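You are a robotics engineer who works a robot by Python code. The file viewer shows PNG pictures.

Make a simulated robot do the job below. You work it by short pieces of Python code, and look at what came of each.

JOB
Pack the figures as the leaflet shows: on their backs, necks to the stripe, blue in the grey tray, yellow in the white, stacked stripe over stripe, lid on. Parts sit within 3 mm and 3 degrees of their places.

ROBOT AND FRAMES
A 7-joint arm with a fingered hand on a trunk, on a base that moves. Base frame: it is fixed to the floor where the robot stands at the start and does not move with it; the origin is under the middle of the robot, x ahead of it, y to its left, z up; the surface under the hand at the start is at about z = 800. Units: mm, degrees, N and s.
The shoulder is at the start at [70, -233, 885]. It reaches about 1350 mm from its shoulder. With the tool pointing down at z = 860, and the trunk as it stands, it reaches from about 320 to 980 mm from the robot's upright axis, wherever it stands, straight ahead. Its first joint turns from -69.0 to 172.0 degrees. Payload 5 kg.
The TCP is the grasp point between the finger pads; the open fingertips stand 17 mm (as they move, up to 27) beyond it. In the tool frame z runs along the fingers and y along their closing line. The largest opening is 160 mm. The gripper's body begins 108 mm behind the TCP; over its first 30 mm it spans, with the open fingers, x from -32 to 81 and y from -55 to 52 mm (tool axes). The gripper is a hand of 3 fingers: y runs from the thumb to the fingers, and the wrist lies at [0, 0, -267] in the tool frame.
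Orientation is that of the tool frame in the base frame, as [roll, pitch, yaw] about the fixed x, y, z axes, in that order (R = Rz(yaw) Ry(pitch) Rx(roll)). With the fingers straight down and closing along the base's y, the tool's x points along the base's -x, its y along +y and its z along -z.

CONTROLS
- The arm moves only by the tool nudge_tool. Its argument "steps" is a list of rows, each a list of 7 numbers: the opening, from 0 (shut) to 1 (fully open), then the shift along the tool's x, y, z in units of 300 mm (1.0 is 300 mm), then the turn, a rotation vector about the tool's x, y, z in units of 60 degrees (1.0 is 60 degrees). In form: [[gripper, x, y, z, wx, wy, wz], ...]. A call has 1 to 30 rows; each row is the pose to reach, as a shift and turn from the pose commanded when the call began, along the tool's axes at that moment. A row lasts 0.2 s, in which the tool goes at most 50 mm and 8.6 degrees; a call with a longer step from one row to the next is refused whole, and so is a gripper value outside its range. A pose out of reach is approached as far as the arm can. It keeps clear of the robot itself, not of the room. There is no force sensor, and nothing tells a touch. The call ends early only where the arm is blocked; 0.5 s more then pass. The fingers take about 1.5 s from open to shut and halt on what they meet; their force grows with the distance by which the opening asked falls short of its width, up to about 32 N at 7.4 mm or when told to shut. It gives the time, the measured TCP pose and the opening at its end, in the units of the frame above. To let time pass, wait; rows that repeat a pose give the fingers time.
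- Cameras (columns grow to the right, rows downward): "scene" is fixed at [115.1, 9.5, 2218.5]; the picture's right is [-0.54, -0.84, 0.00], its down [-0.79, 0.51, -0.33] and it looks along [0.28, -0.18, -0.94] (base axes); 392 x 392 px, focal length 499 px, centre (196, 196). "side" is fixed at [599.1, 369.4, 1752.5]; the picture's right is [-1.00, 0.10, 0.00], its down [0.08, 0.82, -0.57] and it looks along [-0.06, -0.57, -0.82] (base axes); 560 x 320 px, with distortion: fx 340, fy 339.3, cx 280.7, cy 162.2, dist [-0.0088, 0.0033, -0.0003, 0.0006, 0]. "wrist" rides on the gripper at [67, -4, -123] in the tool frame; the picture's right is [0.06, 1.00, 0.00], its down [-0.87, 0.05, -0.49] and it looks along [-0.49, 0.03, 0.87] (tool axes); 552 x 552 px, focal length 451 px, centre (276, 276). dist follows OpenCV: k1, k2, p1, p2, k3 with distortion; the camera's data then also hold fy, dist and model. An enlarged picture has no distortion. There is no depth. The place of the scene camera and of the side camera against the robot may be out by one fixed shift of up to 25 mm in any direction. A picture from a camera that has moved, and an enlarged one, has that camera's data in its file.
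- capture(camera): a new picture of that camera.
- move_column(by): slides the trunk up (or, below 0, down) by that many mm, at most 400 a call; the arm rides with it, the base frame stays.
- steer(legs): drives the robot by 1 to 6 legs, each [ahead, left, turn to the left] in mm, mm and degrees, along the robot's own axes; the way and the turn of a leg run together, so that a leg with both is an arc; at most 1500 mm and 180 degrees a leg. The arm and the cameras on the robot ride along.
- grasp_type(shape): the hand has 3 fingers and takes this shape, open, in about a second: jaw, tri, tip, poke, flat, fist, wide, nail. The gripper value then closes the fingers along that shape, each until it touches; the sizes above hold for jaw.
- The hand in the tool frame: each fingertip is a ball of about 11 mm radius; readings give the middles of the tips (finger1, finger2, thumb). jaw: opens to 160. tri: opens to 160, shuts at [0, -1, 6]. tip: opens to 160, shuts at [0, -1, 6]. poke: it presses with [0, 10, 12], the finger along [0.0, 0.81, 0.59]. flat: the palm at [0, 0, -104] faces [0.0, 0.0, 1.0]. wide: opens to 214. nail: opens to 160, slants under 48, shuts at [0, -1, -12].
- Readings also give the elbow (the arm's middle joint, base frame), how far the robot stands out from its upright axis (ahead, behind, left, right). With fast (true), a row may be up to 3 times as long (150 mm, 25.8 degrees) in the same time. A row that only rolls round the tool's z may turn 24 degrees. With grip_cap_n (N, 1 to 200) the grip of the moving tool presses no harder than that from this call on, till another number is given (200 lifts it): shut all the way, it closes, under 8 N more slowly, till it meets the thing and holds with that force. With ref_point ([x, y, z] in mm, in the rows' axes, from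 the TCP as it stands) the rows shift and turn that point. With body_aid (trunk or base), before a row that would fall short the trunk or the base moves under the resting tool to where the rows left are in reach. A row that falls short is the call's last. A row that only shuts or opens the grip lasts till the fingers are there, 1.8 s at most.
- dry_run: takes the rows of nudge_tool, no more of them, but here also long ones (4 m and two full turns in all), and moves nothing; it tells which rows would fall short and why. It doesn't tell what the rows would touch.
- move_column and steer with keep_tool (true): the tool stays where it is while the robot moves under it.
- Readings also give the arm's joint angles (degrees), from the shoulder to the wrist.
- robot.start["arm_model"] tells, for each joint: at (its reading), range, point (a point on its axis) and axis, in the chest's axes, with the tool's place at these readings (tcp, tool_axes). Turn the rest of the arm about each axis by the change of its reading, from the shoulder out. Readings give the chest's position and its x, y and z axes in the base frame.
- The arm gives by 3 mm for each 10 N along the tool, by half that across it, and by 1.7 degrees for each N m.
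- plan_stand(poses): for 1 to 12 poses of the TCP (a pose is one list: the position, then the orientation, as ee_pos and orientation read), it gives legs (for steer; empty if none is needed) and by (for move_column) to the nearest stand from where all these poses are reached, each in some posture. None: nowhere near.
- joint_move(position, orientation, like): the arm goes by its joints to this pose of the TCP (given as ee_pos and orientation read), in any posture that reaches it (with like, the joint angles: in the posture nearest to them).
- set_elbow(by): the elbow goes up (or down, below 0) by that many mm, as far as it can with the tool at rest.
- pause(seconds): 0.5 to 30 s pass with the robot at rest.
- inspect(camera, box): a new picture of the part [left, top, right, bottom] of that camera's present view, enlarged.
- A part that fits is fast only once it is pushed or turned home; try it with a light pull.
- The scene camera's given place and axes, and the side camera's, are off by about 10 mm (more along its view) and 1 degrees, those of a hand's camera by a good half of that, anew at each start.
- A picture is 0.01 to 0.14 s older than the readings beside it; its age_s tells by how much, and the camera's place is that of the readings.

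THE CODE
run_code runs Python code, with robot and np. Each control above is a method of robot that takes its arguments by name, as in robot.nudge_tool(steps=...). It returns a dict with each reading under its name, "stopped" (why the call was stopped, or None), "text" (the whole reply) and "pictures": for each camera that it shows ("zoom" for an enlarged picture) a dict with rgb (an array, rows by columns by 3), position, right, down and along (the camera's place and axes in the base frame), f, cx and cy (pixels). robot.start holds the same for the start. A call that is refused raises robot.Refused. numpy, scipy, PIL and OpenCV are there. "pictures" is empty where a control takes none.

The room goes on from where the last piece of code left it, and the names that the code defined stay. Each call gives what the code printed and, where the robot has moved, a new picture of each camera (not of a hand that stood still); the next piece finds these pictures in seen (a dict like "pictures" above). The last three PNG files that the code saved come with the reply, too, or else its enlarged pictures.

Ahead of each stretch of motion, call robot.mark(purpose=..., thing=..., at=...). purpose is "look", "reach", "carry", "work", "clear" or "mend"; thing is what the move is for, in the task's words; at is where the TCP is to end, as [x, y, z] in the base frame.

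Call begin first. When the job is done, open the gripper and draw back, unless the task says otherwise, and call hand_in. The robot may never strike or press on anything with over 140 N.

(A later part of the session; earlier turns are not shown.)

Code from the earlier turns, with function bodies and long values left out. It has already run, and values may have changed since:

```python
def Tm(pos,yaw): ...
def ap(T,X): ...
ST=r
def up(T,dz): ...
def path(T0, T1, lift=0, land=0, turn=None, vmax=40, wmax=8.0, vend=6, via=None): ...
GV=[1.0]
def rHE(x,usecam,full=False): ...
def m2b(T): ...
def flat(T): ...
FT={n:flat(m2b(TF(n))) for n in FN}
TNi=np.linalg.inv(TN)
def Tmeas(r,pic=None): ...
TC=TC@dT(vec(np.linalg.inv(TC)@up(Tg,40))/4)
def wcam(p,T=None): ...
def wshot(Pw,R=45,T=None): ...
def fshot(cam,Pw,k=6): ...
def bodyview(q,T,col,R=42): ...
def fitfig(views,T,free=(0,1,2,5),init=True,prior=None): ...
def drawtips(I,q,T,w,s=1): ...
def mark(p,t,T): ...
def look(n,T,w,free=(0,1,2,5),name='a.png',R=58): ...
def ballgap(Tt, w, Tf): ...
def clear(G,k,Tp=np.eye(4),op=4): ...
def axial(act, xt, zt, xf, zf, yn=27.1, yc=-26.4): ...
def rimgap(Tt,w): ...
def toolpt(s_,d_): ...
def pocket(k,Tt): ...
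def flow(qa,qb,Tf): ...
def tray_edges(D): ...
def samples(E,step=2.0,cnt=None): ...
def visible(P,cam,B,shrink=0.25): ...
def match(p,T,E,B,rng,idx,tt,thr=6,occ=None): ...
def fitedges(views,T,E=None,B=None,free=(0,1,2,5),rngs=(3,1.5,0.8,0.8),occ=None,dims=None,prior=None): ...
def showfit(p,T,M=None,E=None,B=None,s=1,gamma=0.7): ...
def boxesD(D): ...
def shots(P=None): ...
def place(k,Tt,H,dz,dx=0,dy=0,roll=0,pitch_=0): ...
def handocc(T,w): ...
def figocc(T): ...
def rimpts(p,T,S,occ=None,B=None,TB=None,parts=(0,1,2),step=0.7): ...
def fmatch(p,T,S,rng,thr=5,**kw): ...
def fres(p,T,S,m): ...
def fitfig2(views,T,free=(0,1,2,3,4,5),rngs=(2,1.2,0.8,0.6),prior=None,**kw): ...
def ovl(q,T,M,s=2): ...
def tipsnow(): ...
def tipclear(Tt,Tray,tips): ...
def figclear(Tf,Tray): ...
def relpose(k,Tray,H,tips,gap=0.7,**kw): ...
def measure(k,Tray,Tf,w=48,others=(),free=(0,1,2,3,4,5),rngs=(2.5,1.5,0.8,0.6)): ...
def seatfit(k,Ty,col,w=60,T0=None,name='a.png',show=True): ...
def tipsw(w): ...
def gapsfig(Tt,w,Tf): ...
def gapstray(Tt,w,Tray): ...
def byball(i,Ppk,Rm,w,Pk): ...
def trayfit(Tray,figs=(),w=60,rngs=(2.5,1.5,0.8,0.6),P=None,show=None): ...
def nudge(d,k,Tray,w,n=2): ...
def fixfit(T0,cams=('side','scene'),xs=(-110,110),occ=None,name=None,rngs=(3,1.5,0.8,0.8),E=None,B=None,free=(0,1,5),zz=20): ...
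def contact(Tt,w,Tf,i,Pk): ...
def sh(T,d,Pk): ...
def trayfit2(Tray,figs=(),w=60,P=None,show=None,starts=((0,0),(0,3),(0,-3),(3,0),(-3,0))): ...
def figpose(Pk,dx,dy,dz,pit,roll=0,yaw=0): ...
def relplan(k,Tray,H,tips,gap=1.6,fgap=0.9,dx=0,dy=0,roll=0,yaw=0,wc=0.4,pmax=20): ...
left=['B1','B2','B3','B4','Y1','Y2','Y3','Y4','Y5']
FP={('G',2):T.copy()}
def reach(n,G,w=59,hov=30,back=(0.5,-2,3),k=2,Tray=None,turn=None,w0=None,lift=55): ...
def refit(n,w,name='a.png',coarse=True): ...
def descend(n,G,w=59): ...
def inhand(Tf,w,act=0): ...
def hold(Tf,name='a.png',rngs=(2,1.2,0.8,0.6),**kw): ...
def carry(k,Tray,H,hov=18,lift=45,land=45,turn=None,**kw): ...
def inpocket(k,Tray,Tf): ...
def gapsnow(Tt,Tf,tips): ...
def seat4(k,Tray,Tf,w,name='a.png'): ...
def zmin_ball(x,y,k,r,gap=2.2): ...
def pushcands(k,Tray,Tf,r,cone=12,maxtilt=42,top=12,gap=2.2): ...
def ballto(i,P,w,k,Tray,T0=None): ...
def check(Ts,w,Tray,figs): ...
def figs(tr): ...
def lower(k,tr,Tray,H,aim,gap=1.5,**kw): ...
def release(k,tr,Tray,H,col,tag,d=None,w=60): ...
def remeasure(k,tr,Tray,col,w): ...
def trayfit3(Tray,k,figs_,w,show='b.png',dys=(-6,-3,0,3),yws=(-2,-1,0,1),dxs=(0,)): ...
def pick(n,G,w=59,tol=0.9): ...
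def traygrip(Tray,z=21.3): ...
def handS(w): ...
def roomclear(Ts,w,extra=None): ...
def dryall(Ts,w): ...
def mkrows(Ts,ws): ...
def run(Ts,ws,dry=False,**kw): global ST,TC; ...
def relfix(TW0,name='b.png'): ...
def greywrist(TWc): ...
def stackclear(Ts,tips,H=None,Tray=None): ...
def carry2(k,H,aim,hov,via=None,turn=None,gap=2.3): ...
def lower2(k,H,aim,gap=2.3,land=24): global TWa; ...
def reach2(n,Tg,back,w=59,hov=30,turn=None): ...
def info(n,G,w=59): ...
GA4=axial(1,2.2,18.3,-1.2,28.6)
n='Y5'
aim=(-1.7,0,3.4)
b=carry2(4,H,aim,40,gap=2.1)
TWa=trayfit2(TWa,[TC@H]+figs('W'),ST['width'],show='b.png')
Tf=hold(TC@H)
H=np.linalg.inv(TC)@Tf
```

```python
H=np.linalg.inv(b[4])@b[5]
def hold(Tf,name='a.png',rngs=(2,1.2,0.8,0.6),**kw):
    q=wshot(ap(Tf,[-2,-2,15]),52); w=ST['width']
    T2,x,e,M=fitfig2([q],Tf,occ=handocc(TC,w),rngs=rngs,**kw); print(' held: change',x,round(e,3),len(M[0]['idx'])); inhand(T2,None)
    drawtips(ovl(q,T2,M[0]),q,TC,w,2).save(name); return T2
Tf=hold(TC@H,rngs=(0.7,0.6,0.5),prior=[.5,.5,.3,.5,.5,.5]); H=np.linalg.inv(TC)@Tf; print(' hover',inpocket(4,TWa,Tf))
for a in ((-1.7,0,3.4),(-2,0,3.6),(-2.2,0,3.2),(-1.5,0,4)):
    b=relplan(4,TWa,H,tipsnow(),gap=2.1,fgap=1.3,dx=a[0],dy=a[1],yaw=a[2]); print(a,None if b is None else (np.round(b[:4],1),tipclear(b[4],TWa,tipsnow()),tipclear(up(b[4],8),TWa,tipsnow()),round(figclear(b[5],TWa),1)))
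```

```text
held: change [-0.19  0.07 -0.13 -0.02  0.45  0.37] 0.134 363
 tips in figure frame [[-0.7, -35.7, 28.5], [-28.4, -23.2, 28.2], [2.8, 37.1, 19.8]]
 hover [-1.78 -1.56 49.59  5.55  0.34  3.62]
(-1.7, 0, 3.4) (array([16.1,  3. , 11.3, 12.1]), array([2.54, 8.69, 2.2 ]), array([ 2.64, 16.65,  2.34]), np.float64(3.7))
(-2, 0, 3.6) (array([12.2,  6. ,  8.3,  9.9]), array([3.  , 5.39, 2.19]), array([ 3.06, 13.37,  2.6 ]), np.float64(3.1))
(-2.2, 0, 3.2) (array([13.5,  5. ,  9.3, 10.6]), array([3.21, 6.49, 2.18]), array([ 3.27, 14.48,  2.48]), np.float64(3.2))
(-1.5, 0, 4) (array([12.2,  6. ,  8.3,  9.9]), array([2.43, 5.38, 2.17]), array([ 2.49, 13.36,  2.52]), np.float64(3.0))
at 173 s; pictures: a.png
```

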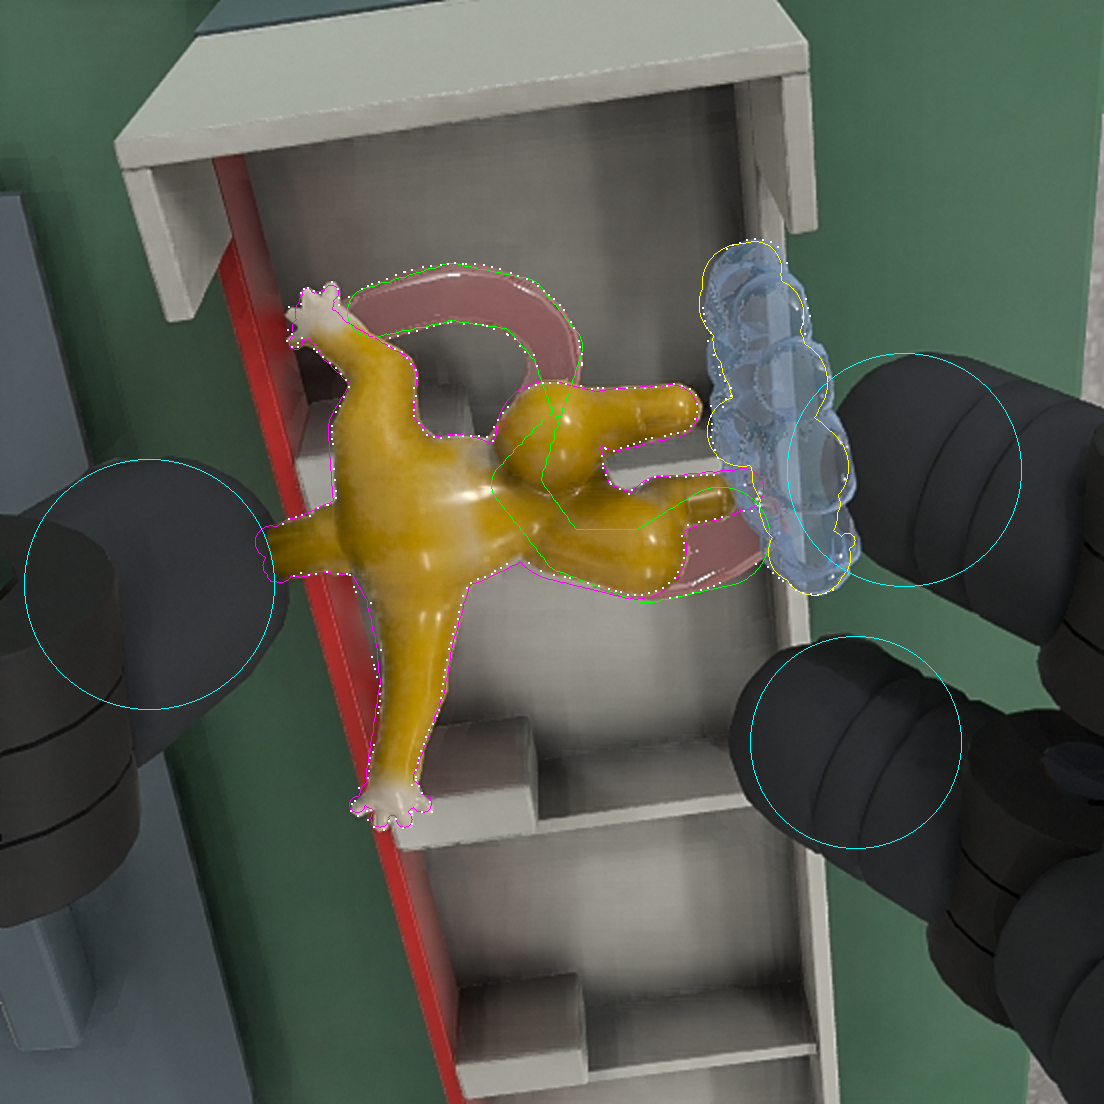

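```python
def relplan(k,Tray,H,tips,gap=2.1,fgap=0.9,dx=0,dy=0,roll=0,yaw=0,wc=0.4,pmax=20):
    Pk=pocket(k,Tray); Hi=np.linalg.inv(H); best=None; gap=np.array([gap,gap,gap-0.5])
    for pit in np.arange(0,pmax+.1,1.0):
        for dz in np.arange(0.3,18,0.2):
            Tf=figpose(Pk,dx,dy,dz,pit,roll,yaw); Tt=Tf@Hi
            if (tipclear(Tt,Tray,tips)-gap).min()>0:
                if figclear(Tf,Tray)>fgap:
                    com=ap(np.linalg.inv(Pk)@Tf@TNi,[3,-8,17.5])[2]-17.8; c=dz+wc*com
                    if best is None or c<best[0]: best=(c,pit,dz,com,Tt,Tf)
                break
    return best
NARROW=dict(rngs=(0.8,0.6,0.5),prior=[.5,.5,.3,.5,.5,.5])
def lower2(k,H,aim,gap=2.3,land=24):
    global TWa
    b=relplan(k,TWa,H,tipsnow(),gap=gap,fgap=1.3,dx=aim[0],dy=aim[1],yaw=aim[2])
    g=np.min([gapsnow(b[4],f,tipsnow()) for f in figs('W')]+[np.ones(3)*99],0)
    print(' plan',np.round(b[:4],1),tipclear(b[4],TWa,tipsnow()),tipclear(up(b[4],8),TWa,tipsnow()),round(figclear(b[5],TWa),1),g); assert g.min()>2.5
    run(path(TC,b[4],land=land,vmax=9,vend=4),45)
    TWa=trayfit2(TWa,[TC@H]+figs('W'),ST['width'],starts=((0,0),))
    Tf=hold(TC@H,**NARROW); H=np.linalg.inv(TC)@Tf
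    print(' at',inpocket(k,TWa,Tf),tipclear(TC,TWa,tipsnow()),figclear(Tf,TWa),ap(np.linalg.inv(pocket(k,TWa))@TC,tipsnow()).round(1).tolist()); return H
H=lower2(4,H,(-2.6,-0.2,3.8),gap=2.3,land=32)
```

```text
plan [9.4 8.  6.1 8.2] [2.43 2.97 1.97] [ 3.83 10.97  3.17] 2.6 [99. 99. 99.]
t 174.5 pos [625.2, -74.4, 889.4] err [-0.8  2.7 -2.5] [-0.07  0.24  0.09] w 45.5 tips [[15.2, 36.5, 6.9], [-15.1, 31.4, 7.3], [-0.6, -34.0, 5.3]] q [104, 15, -112, 115, -65, 4, 23] stop None
 tray [ 0.28 -0.1   0.34  0.22 -0.09  0.12] 0.08 [1172]
 held: change [-0.21 -0.07 -0.34  0.03 -0.43 -0.17] 0.122 362
 tips in figure frame [[-0.3, -35.7, 28.8], [-28.1, -23.2, 28.8], [2.9, 37.1, 20.1]]
 at [-3.1  -0.3   5.64  7.76 -0.06  3.47] [2.09 2.62 1.33] 2.620322599060015 [[-2.6, -39.0, 32.6], [-31.1, -28.3, 34.1], [-3.8, 34.4, 33.8]]
at 175 s; pictures: scene, wrist, side, a.png
```

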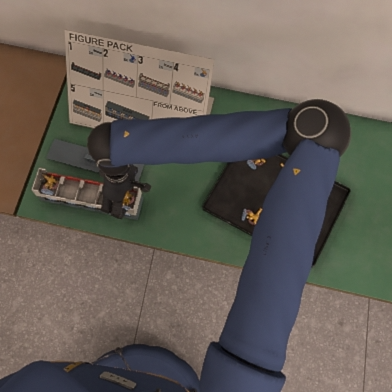

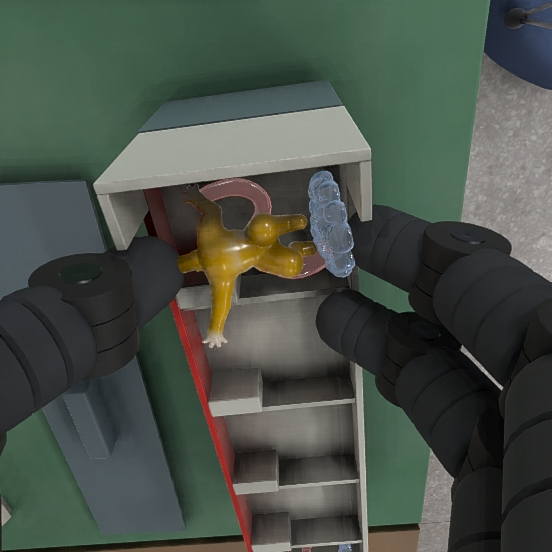

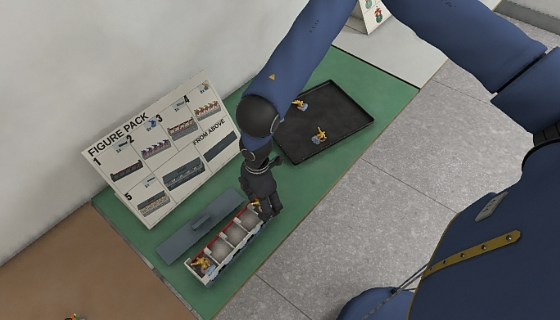

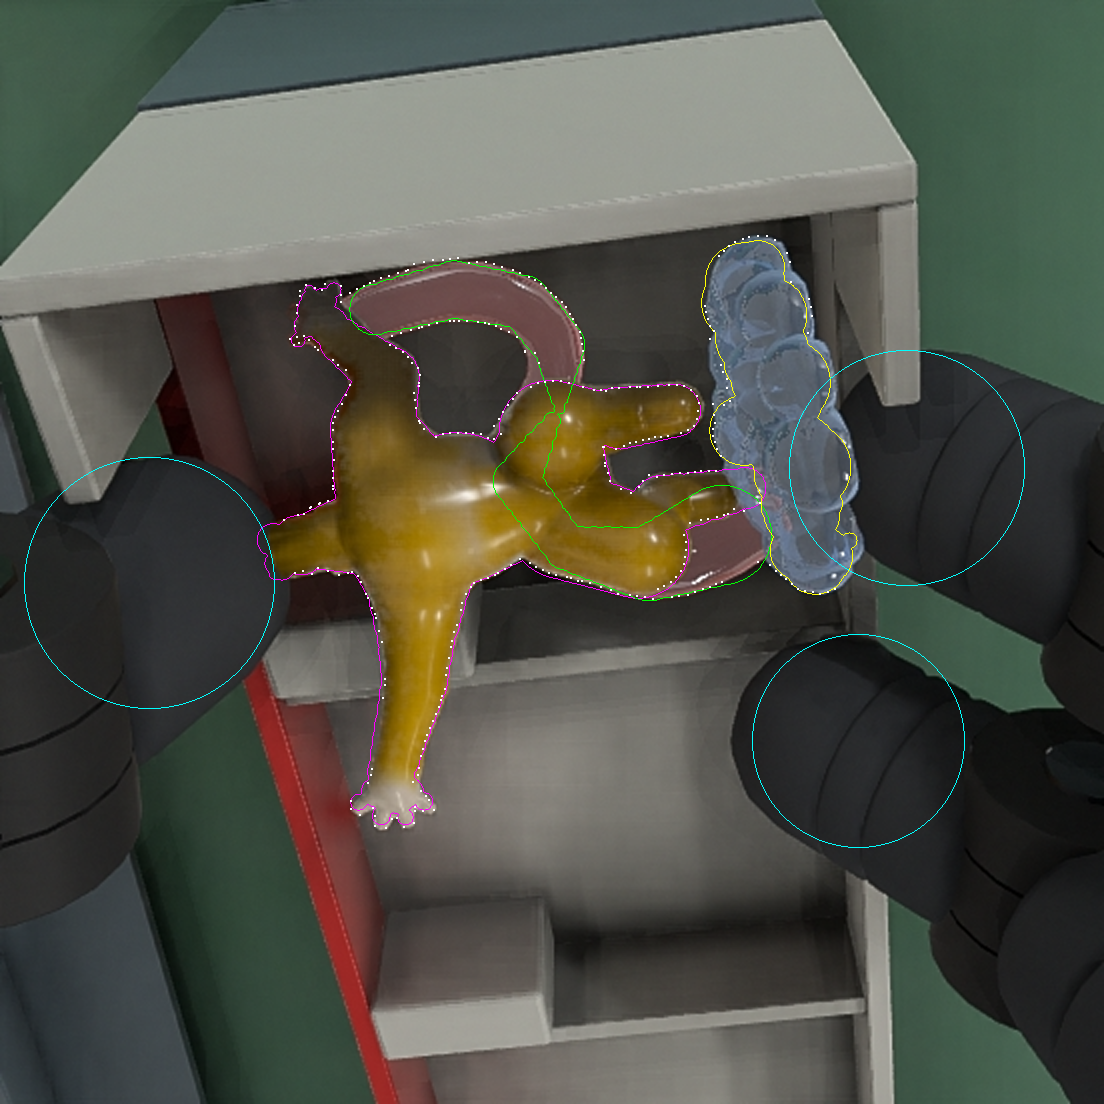

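```python
TWa,T=release(4,'W',TWa,H,'Y','A4',d=(1.5,0,0.5))
```

```text
t 175.1 pos [624.1, -74.9, 890.4] err [-0.8  3.2 -1.9] [-0.07  0.24  0.09] w 45.5 tips [[15.2, 36.5, 6.9], [-15.1, 31.4, 7.3], [-0.6, -34.0, 5.3]] q [104, 15, -112, 115, -65, 4, 23] stop None
 tray [-0.02 -0.02 -0.05 -0.01 -0.03  0.  ] 0.08 [1165]
 release at [-1.57 -0.28  6.12  7.78 -0.03  3.46] [2.52 3.11 1.33]
t 176.5 pos [624.1, -74.9, 890.4] err [-0.8  3.2 -1.9] [-0.07  0.24  0.09] w 59.8 tips [[15.2, 41.6, 5.9], [-14.6, 40.1, 6.1], [0.2, -41.8, 5.0]] q [104, 15, -112, 115, -65, 4, 23] stop None
 tray [-0.09 -0.03  0.22  0.    0.01 -0.  ] 0.09 [1284]
 pocket 4 (0, 1, 2, 3, 4, 5) [-5.17  0.72 -0.26 -0.8  -0.54 -0.39] 0.213 380
 pocket 4 (0, 1, 2, 5) [-5.21  0.7  -0.35 -0.    0.   -0.66] 0.221 393
 pocket 4 (0, 1, 5) [-4.62  0.61  0.65 -0.    0.   -0.42] 0.206 381
 base landed [-5.59  0.73 -0.46 -0.   -0.   -0.72] centre [-5.34  0.69 -0.46 -0.   -0.   -0.72]
at 177 s; pictures: scene, wrist, side, a.png
```

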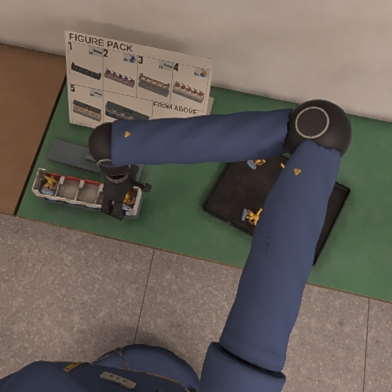

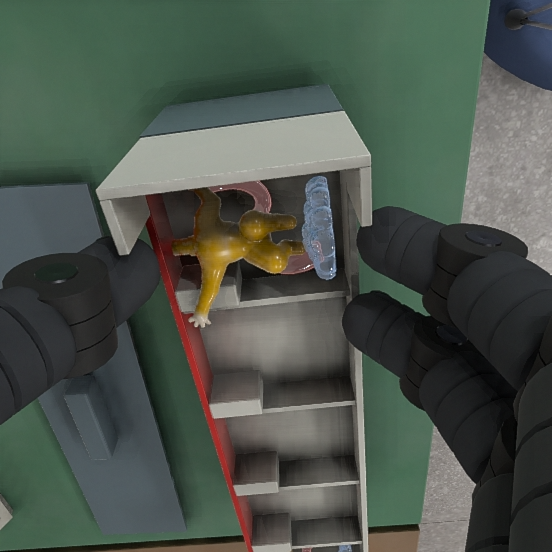

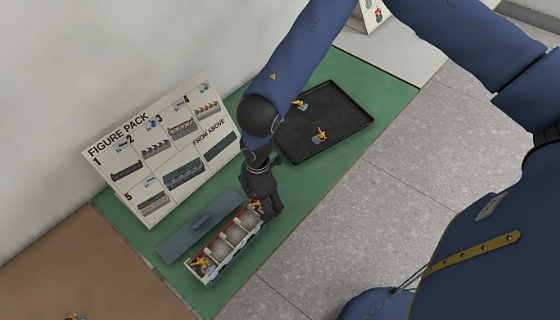

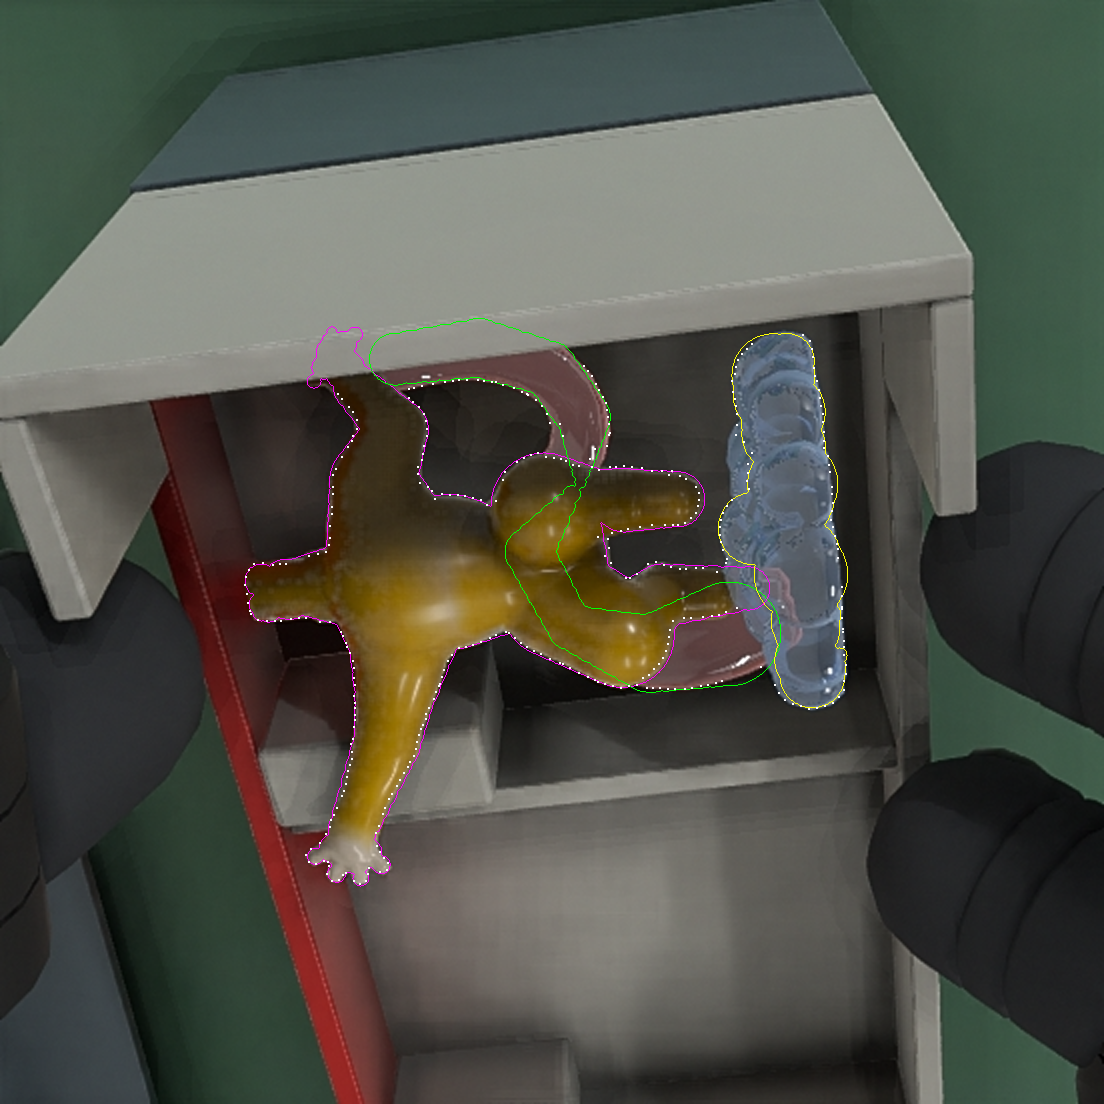

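```python
FP[('W',4)]=T=pocket(4,TWa)@Tm([0.25,0,0.45],0)@np.linalg.inv(pocket(4,TWa))@T
c11=pushcands(4,TWa,T,11,top=14,gap=2.6,cone=12)
print(ap(np.linalg.inv(pocket(4,TWa))@TC,tipsw(60)))
```

```text
error now [-5.09  0.69 -0.72]
0.54 ball [-21.   -4.   31.1] u [ 5.11 -0.53] left [-0.01  0.29  0.17] n [ 0.97 -0.14 -0.2 ] da 4 p [-10.3  -5.6  28.9]
0.58 ball [-21.   -4.   32.5] u [ 5.12 -0.53] left [-0.01  0.29  0.14] n [ 0.95 -0.14 -0.29] da 4 p [-10.6  -5.5  29.4]
0.63 ball [-21.   -2.   31.1] u [ 4.97 -1.23] left [-0.13 -0.39  0.21] n [ 0.94 -0.2  -0.27] da 0 p [-10.6  -4.2  28.1]
0.75 ball [-21.   -6.   31.1] u [ 5.12 -0.2 ] left [-0.02  0.62  0.13] n [ 0.98 -0.01 -0.2 ] da 0 p [-10.2  -6.1  28.9]
0.75 ball [-20.   -1.   32.5] u [ 5.12 -0.82] left [ 0.02 -0.07 -0.31] n [ 0.9  -0.33 -0.29] da 12 p [-10.1  -4.7  29.3]
0.8 ball [-21.   -6.   32.5] u [ 5.12 -0.2 ] left [-0.02  0.62  0.13] n [ 0.96 -0.01 -0.29] da 0 p [-10.5  -6.1  29.4]
0.94 ball [-21.   -1.   31.1] u [ 5.04 -1.07] left [-0.05 -0.35 -0.56] n [ 0.93 -0.26 -0.27] da 4 p [-10.8  -3.9  28.2]
0.95 ball [-21.   -3.   31.1] u [ 5.14 -0.39] left [ 0.05  0.33 -0.54] n [ 0.96 -0.2  -0.2 ] da 8 p [-10.5  -5.2  28.9]
1.04 ball [-21.   -5.   31.1] u [ 4.9  -0.63] left [-0.26  0.28  0.76] n [ 0.98 -0.08 -0.2 ] da 0 p [-10.3  -5.8  28.9]
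1.07 ball [-21.   -3.   32.5] u [ 5.14 -0.38] left [ 0.04  0.33 -0.6 ] n [ 0.94 -0.2  -0.28] da 8 p [-10.7  -5.2  29.4]
1.09 ball [-21.   -5.   32.5] u [ 4.9  -0.63] left [-0.26  0.28  0.76] n [ 0.95 -0.08 -0.29] da 0 p [-10.5  -5.8  29.4]
1.14 ball [-21.   -8.   31.1] u [5.08 0.13] left [-0.06  0.94  0.06] n [ 0.97  0.12 -0.2 ] da -4 p [-10.3  -6.7  28.9]
1.17 ball [-20.    0.   32.1] u [ 4.78 -1.59] left [-0.32 -0.75  0.34] n [ 0.88 -0.33 -0.33] da 4 p [-10.3  -3.6  28.4]
1.19 ball [-21.   -7.   31.1] u [ 4.93 -0.3 ] left [-0.23  0.59  0.69] n [ 0.98  0.05 -0.2 ] da -4 p [-10.2  -6.4  28.9]
[[ -1.59 -42.15  32.92]
 [-31.02 -36.53  34.44]
 [ -0.82  41.6   34.06]]
at 177 s; pictures: none, as the robot has not moved
```

```python
w=60; Pk=pocket(4,TWa)
for x in np.arange(-24,-15,0.1):
    g,p,n=contact(ballto(0,(x,-4,34.3),w,4,TWa),w,T,0,Pk)
    if g<0.5: break
print(x,p,n); xc=x
pts=((-6,-45,35),(-18,-43,36.5),(-30,-33,37),(-31,-17,37),(xc-4,-5,35.5),(xc-1,-4,34.4),(xc+1.2,-4.1,34.3),(xc+3,-4.3,34.3))
Ts=[ballto(0,p,w,4,TWa) for p in pts]; check(Ts,w,TWa,figs('W'))
assert min(gapstray(t,w,TWa).min() for t in Ts)>2.4 and min(gapsfig(t,w,T).min() for t in Ts[:5])>2.4
mark('work','yellow figure (centre it in its pocket)',Ts[-1])
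run(Ts,w)
TWa,T=remeasure(4,'W',TWa,'Y',w)
```

```text
-20.699999999999953 [-10.68  -5.49  30.01] [ 0.91 -0.14 -0.39]
[[110.0, -45.0, 35.0], [81.0, -39.0, 37.0], [111.0, 39.0, 36.0]] tray [7.2 5.9 4.3] figs [ 9.  15.2  6.5]
[[98.0, -43.0, 37.0], [69.0, -37.0, 38.0], [99.0, 41.0, 38.0]] tray [7.4 6.8 6.4] figs [ 9.  24.3  5.6]
[[86.0, -33.0, 37.0], [57.0, -27.0, 39.0], [87.0, 51.0, 38.0]] tray [ 5.5  7.4 12.3] figs [ 8.2 33.1 14.4]
[[85.0, -17.0, 37.0], [56.0, -11.0, 39.0], [86.0, 67.0, 38.0]] tray [ 7.4 15.6 25.2] figs [ 7.2 35.1 30. ]
[[91.0, -5.0, 35.0], [62.0, 1.0, 37.0], [92.0, 79.0, 37.0]] tray [ 6.1 17.4 35.6] figs [ 4.5 22.7 41.2]
[[94.0, -4.0, 34.0], [65.0, 2.0, 36.0], [95.0, 80.0, 36.0]] tray [ 5.8 15.9 36.2] figs [ 1.4 19.5 42.2]
[[97.0, -4.0, 34.0], [67.0, 2.0, 36.0], [97.0, 80.0, 35.0]] tray [ 6.6 14.2 36. ] figs [-0.6 17.8 42.3]
[[98.0, -4.0, 34.0], [69.0, 1.0, 36.0], [99.0, 79.0, 35.0]] tray [ 7.5 12.9 35.8] figs [-2.2 16.5 42.3]
t 178.5 pos [661.9, -91.9, 891.3] err [-1.1  1.7 -2.7] [-0.07  0.24  0.09] w 59.9 tips [[15.2, 41.6, 5.9], [-14.6, 40.1, 6.1], [0.2, -41.8, 5.0]] q [104, 14, -112, 109, -65, 6, 19] stop None
 tray [ 0.13 -0.54  0.18 -0.17 -0.   -0.01] 0.08 [1029]
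 pocket 4 (0, 1, 2, 3, 4, 5) [-3.24  0.07  0.7  -1.73  0.42  0.73] 0.188 390
 pocket 4 (0, 1, 2, 5) [-3.28  0.06  0.51 -0.    0.    0.05] 0.196 387
 pocket 4 (0, 1, 5) [-3.24  0.1   0.65 -0.    0.    0.04] 0.207 387
 centre [-3.32  0.07  0.53 -0.    0.    0.03] gaps [-0.6  16.85 43.4 ] [ 7.14 12.89 36.29]
at 179 s; pictures: scene, wrist, side, a.png
```

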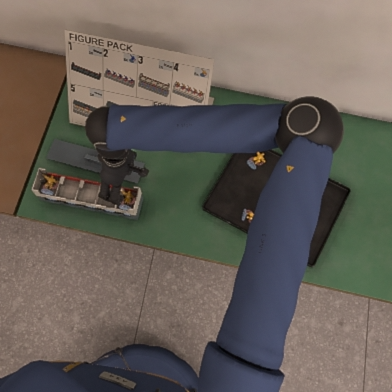

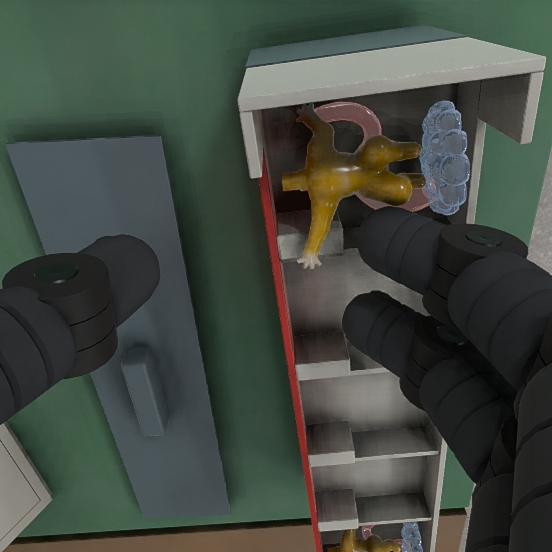

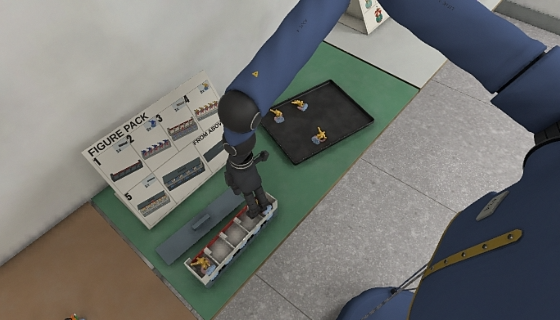

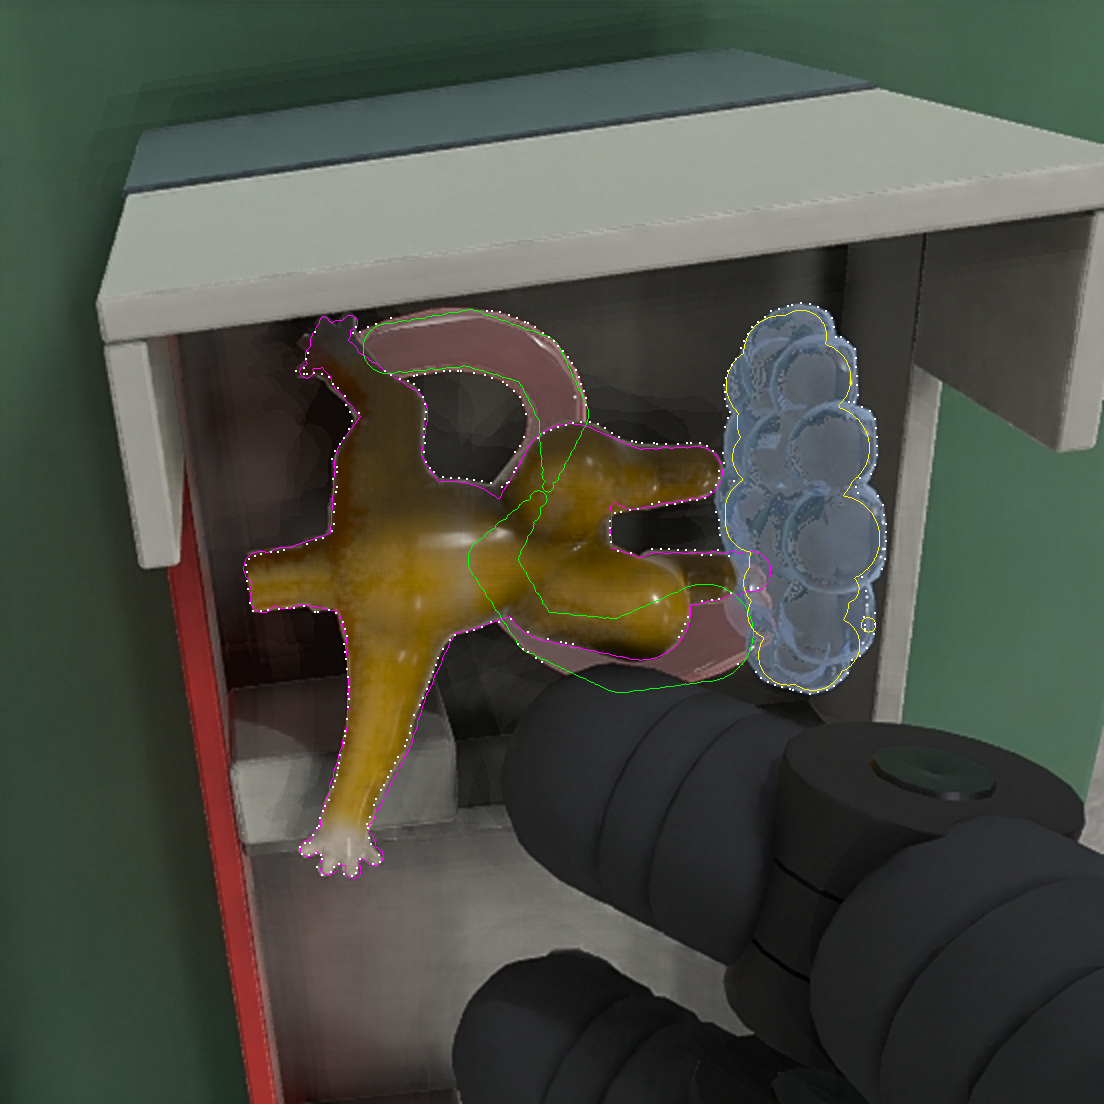

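```python
Pk=pocket(4,TWa); T0=TC.copy()
run([sh(T0,d,Pk) for d in ((1.2,0.15,0),(2.4,0.3,0),(3.5,0.45,0))],w)
TWa,T=remeasure(4,'W',TWa,'Y',w)
```

```text
t 179.4 pos [660.0, -95.5, 892.2] err [-0.9  0.9 -1.8] [-0.28  0.24 -0.01] w 59.9 tips [[15.2, 41.6, 5.9], [-14.6, 40.1, 6.1], [0.2, -41.8, 5.0]] q [104, 14, -112, 109, -65, 6, 19] stop None
 tray [ 0.3   0.   -0.13  0.03  0.02  0.04] 0.08 [1004]
 pocket 4 (0, 1, 2, 3, 4, 5) [-0.16  0.24  0.83 -1.84  1.43 -0.35] 0.177 338
 pocket 4 (0, 1, 2, 5) [-0.19  0.29  0.71 -0.    0.   -1.05] 0.216 357
 pocket 4 (0, 1, 5) [-0.22  0.27  0.65 -0.    0.   -1.03] 0.218 356
 centre [-0.2   0.24  0.76 -0.   -0.   -1.11] gaps [-0.71 17.26 43.14] [ 7.31 10.9  36.71]
at 179 s; pictures: scene, wrist, side, a.png
```

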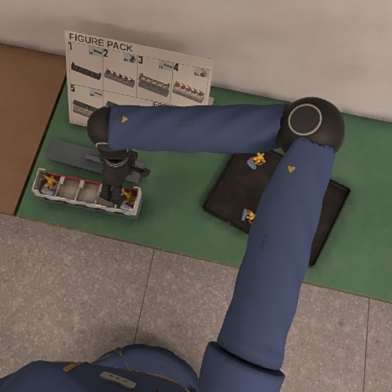

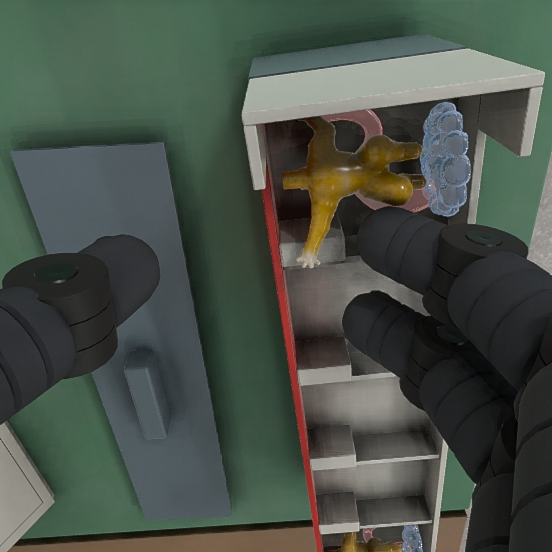

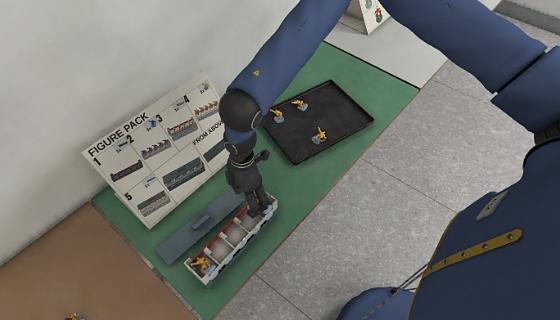

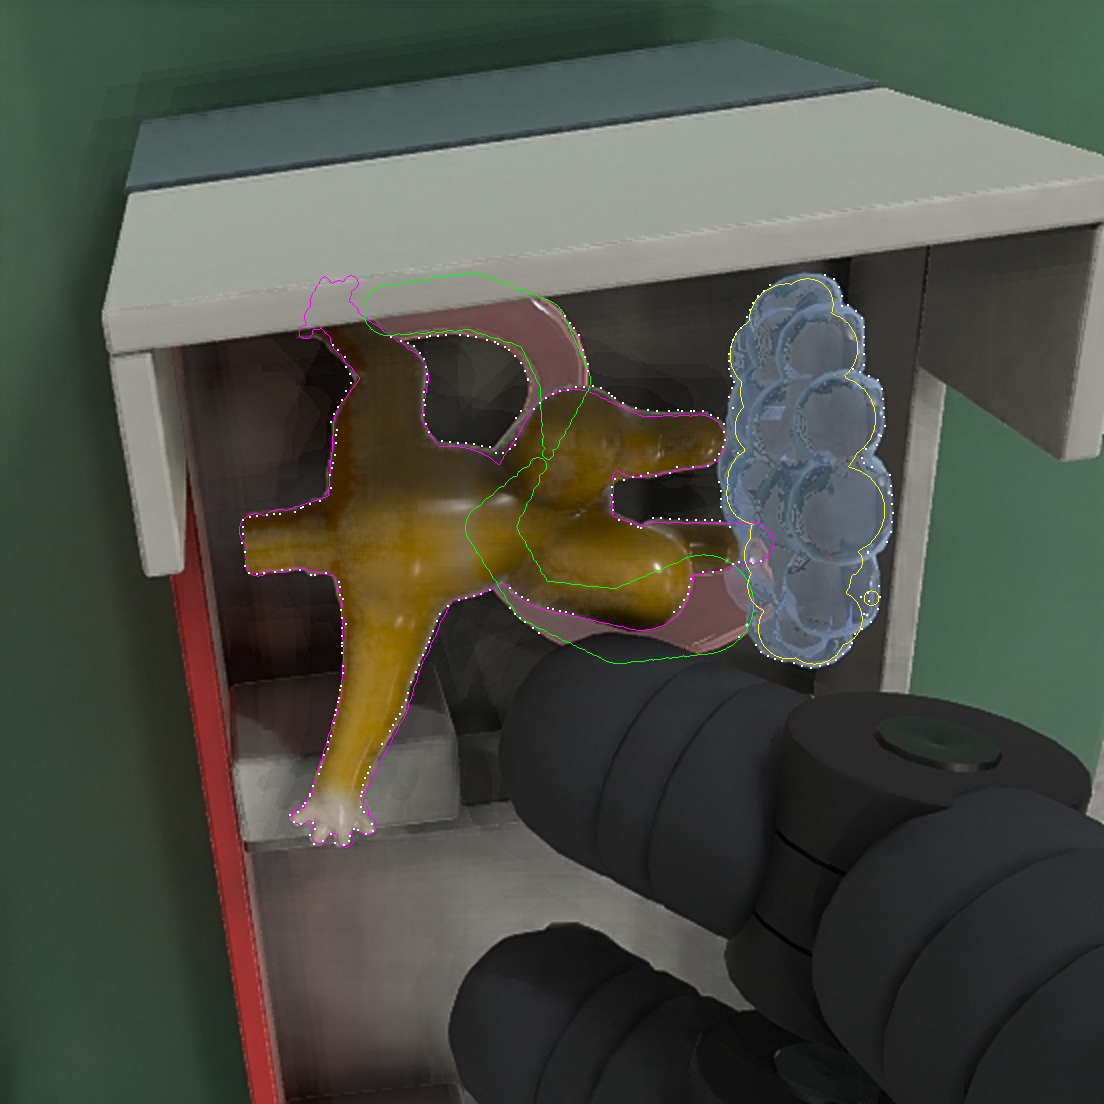

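```python
left.remove('Y5')
GA=axial(1,2.6,18.8,2.6,28.8)
n='Y4'; reach2(n,FT[n]@TNi@GA['T'],(-2.5,0,2))
Tf,out=refit(n,59); FT[n]=Tf; info(n,GA)
```

```text
tips to stack [8, 18, 35, 34, 26, 27, 37, 60, 87, 116, 145, 176, 209, 238, 261, 271, 271, 271] min 7.7 figure min 7.7 
leaflet 156 wall 339 rows 18
t 183.6 pos [397.9, -365.5, 860.3] err [ 0.2  1.6 -1.2] [ 0.15  0.05 -0.35] w 59.8 tips [[15.4, 40.1, 6.6], [-14.6, 40.1, 6.1], [0.2, -41.8, 5.0]] q [103, 57, -116, 120, -66, 0, 78] stop None
 coarse [-1.13 -0.78 -0.48] 0.15
  (0, 1, 2, 3, 4, 5) [-1.42 -1.02 -0.59 -0.87 -0.45 -0.25] 0.141 440
  (0, 1, 5) [-1.27 -0.79  0.    0.    0.   -0.64] 0.15 451
  (0, 1, 2, 5) [-1.53 -0.82 -0.67  0.    0.   -0.68] 0.146 443
(99, '-') [27.3  56.34 44.69]
at 184 s; pictures: scene, wrist, side, a.png
```

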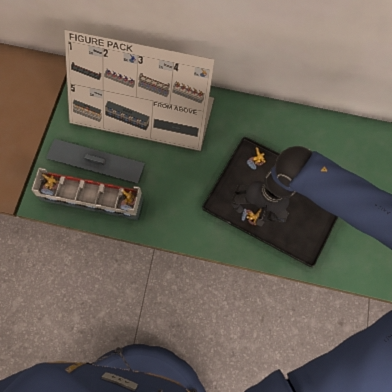

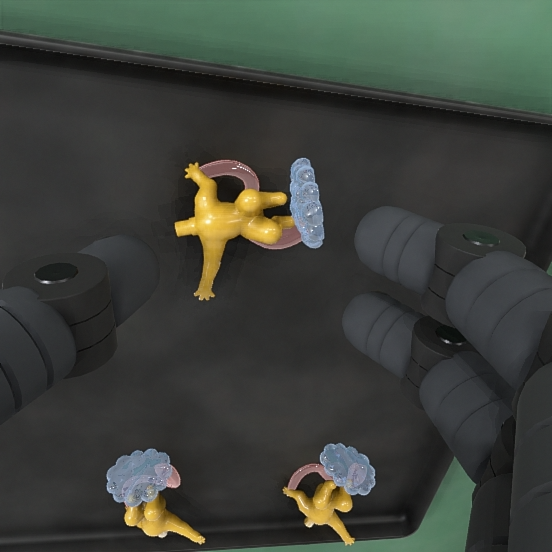

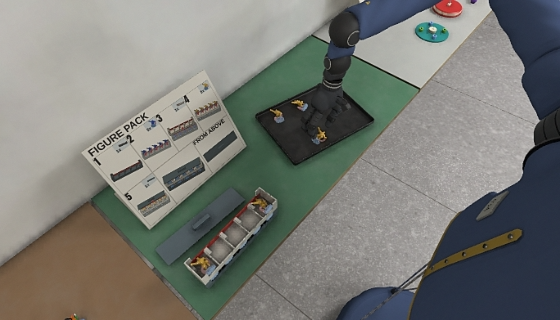

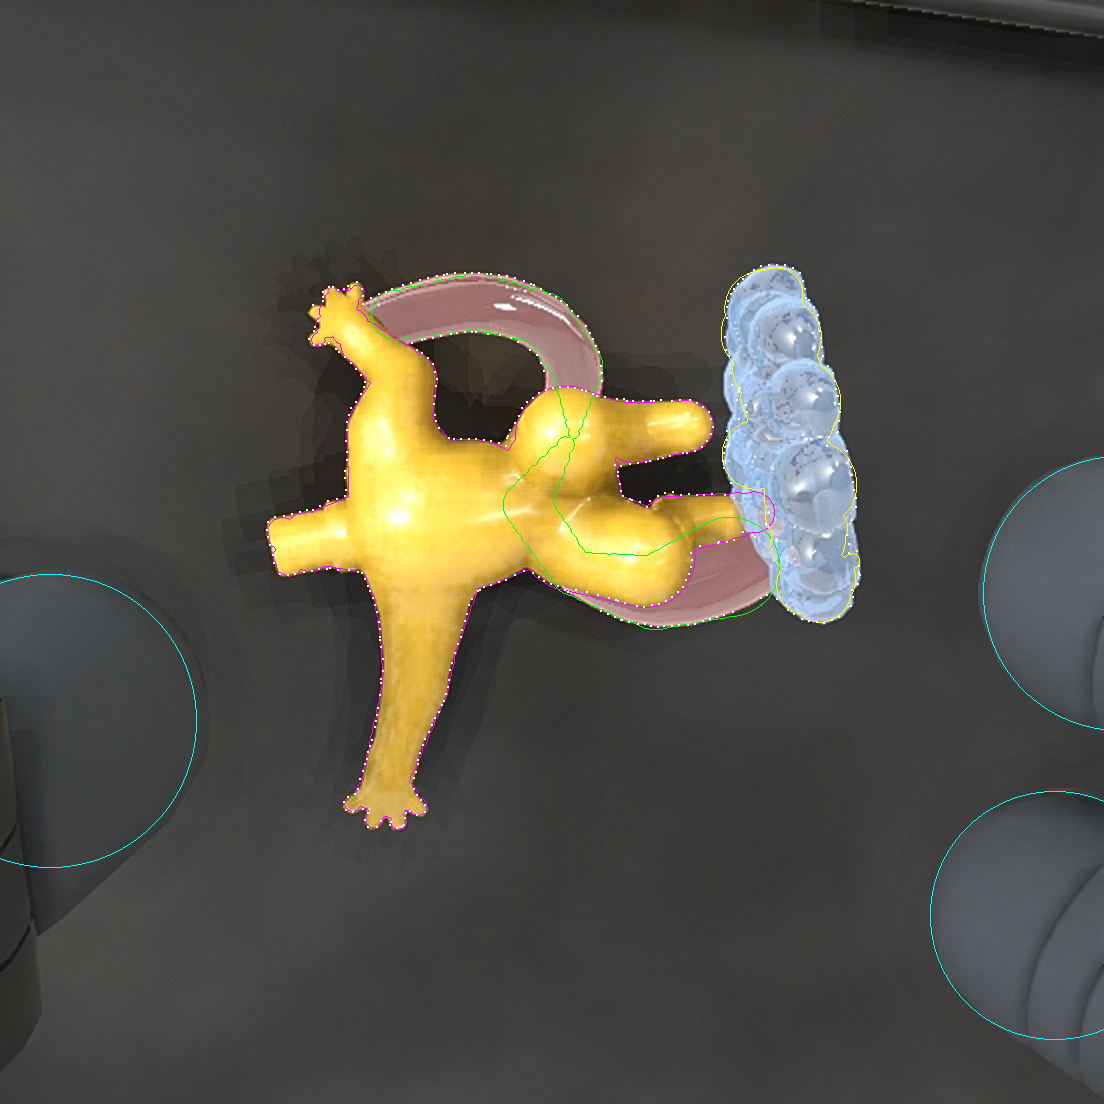

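```python
FT['Y4']=up(FT['Y4'],-0.4)
Tf=pick('Y4',GA)
```

```text
t 184.8 pos [398.0, -365.7, 828.6] err [-1.3  2.2 -1.8] [ 0.15  0.17 -0.51] w 59.8 tips [[15.4, 40.1, 6.6], [-14.6, 40.1, 6.1], [0.2, -41.8, 5.0]] q [100, 56, -116, 119, -64, -2, 77] stop None
  (0, 1, 2, 3, 4, 5) [-0.08  0.24  0.39 -1.03 -0.52  0.32] 0.135 433
  (0, 1, 5) [-0.39  0.45  0.    0.    0.   -0.24] 0.147 433
  (0, 1, 2, 5) [-0.23  0.46  0.32  0.    0.   -0.25] 0.144 433
 tips in figure frame [[2.4, -40.8, 28.9], [-27.1, -35.0, 28.9], [3.1, 41.3, 18.1]]
 tips in figure frame [[2.0, -41.0, 28.0], [-27.4, -34.9, 28.3], [3.5, 41.3, 18.7]]
t 186.1 pos [397.9, -365.6, 828.8] err [-1.4  2.3 -1.6] [ 0.15  0.17 -0.51] w 46.5 tips [[14.7, 36.3, 5.8], [-15.5, 33.1, 6.3], [0.4, -35.0, 4.2]] q [100, 56, -116, 119, -64, -2, 77] stop None
 held: change [-0.19 -0.87 -0.23 -0.94 -0.61  1.27] 0.124 393
 tips in figure frame [[2.7, -36.4, 27.9], [-25.9, -26.9, 27.8], [3.3, 37.3, 19.6]]
at 186 s; pictures: scene, wrist, side, a.png
```

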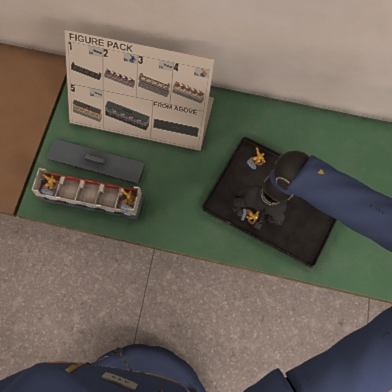

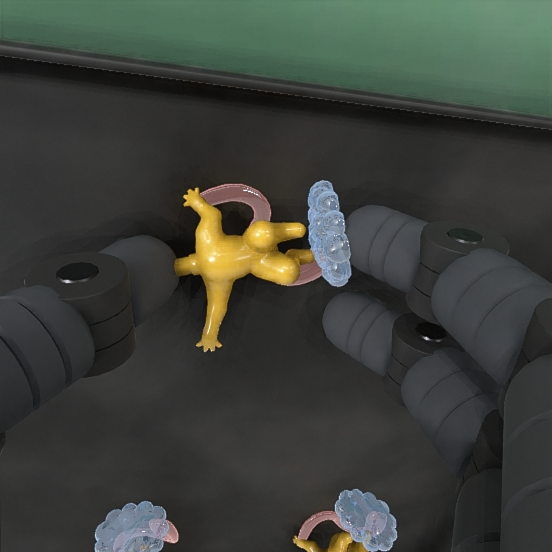

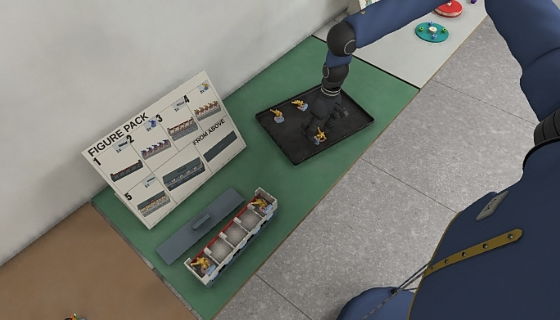

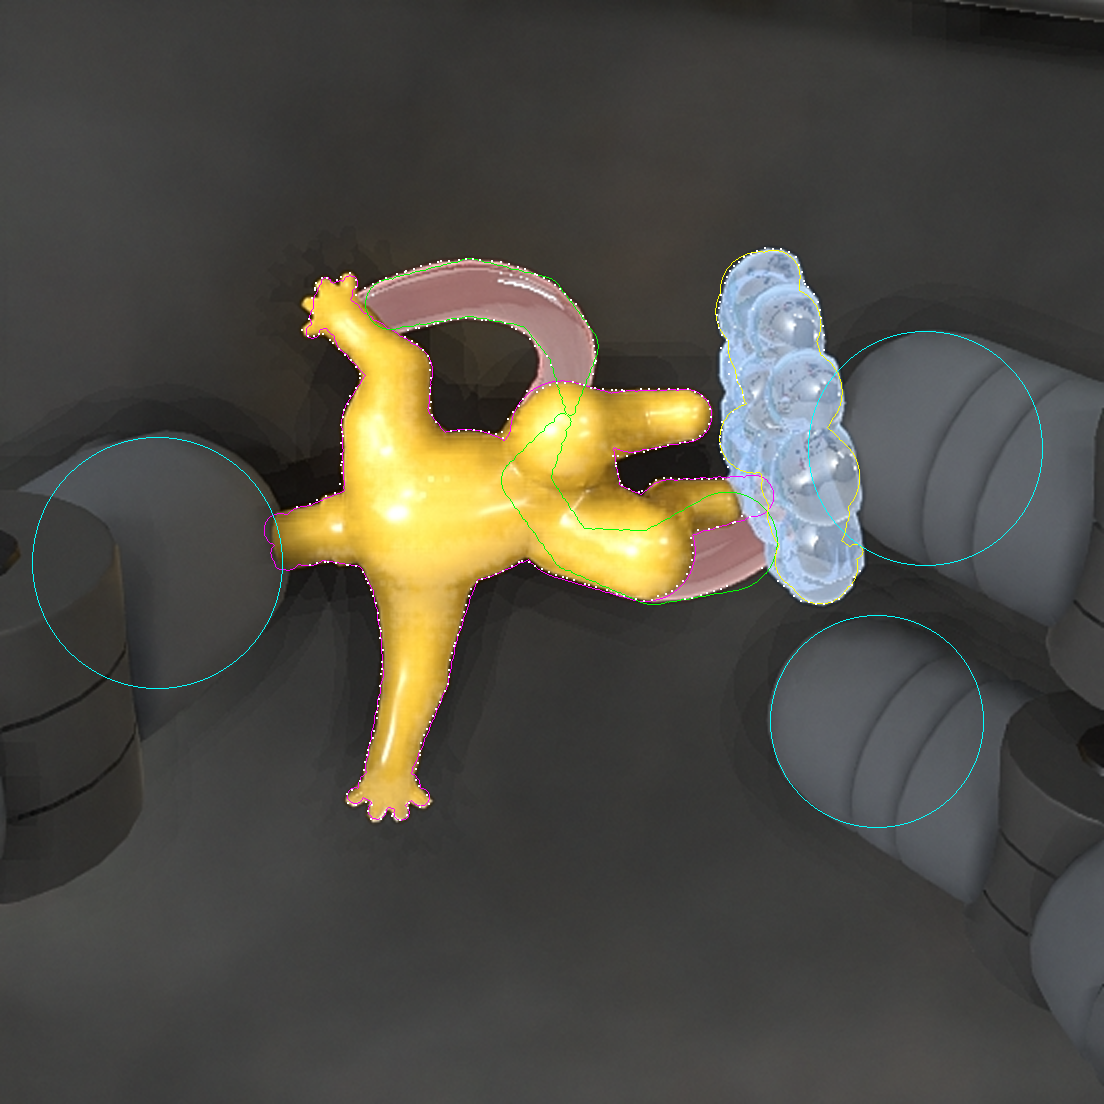

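```python
H=np.linalg.inv(TC)@Tf
aim=(-0.8,-0.6,1.2)
b=carry2(3,H,aim,22)
TWa=trayfit2(TWa,[TC@H]+figs('W'),ST['width'],show='b.png')
Tf=hold(TC@H,**NARROW); H=np.linalg.inv(TC)@Tf; print(' hover',inpocket(3,TWa,Tf))
T,D,q=seatfit(4,TWa,'Y',w=47,show=False); print(D)
H=lower2(3,H,aim,gap=2.3,land=15)
```

```text
[9.9 8.  6.5 8.6] [2.54 2.43 2.27] [11.95 12.43 12.26] 2.6809547713424813
 tips to stack [274, 274, 271, 242, 210, 178, 146, 116, 88, 62, 45, 42, 41, 49, 61, 42, 29, 24] min 23.7 figure min 12.7 [294, 294, 291, 261, 227, 193, 161, 131, 101, 71, 45, 30, 32, 41, 49, 31, 18, 13]
leaflet 199 wall 346 rows 18
t 190.1 pos [659.9, -36.8, 912.2] err [-2.5  1.8 -2.7] [-0.04  0.29 -0.09] w 47.0 tips [[15.4, 35.1, 5.9], [-14.7, 32.1, 6.0], [0.4, -35.0, 4.2]] q [105, 10, -110, 111, -67, 6, 25] stop None
 tray [-0.53  0.24 -0.39 -0.02 -0.03 -0.24] 0.07 [1150, 845, 867, 1028, 917]
 held: change [-0.47  0.09 -0.35 -0.1  -0.14  0.45] 0.16 384
 tips in figure frame [[3.1, -35.5, 28.0], [-25.5, -25.9, 28.1], [4.1, 37.1, 20.1]]
 hover [-0.56 -0.39 28.86  7.9  -0.03  1.88]
 pocket 4 (0, 1, 2, 3, 4, 5) [ 0.08  0.66 -0.48 -1.31  1.36 -0.21] 0.167 301
 pocket 4 (0, 1, 2, 5) [ 0.14  0.77 -0.55  0.   -0.   -0.52] 0.192 300
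 pocket 4 (0, 1, 5) [ 0.25  0.62  0.65  0.    0.   -0.46] 0.192 291
[ 0.25  0.62  0.65  0.    0.   -0.46]
 plan [9.9 8.  6.5 8.6] [2.39 2.78 2.66] [10.03 10.78 10.66] 2.7 [34.48 60.29 24.46]
t 191.2 pos [661.3, -35.0, 891.2] err [-1.   3.5 -1.7] [ 0.19  0.26 -0.36] w 47.0 tips [[15.4, 35.1, 5.9], [-14.7, 32.1, 6.0], [0.4, -35.0, 4.2]] q [104, 9, -111, 111, -66, 5, 26] stop None
 tray [ 0.77 -0.06  0.33 -0.27 -0.04 -0.1 ] 0.07 [1080]
 held: change [-0.02 -0.07  0.01 -0.16 -0.33 -0.11] 0.147 395
 tips in figure frame [[3.3, -35.4, 27.9], [-25.3, -25.9, 28.1], [4.1, 37.1, 20.2]]
 at [-1.52 -0.62  6.39  8.07 -0.17  1.17] [1.87 2.27 2.45] 2.6589370391719918 [[2.0, -38.9, 32.4], [-26.8, -30.1, 33.8], [1.3, 34.0, 35.0]]
at 191 s; pictures: scene, wrist, side, b.png, a.png
```

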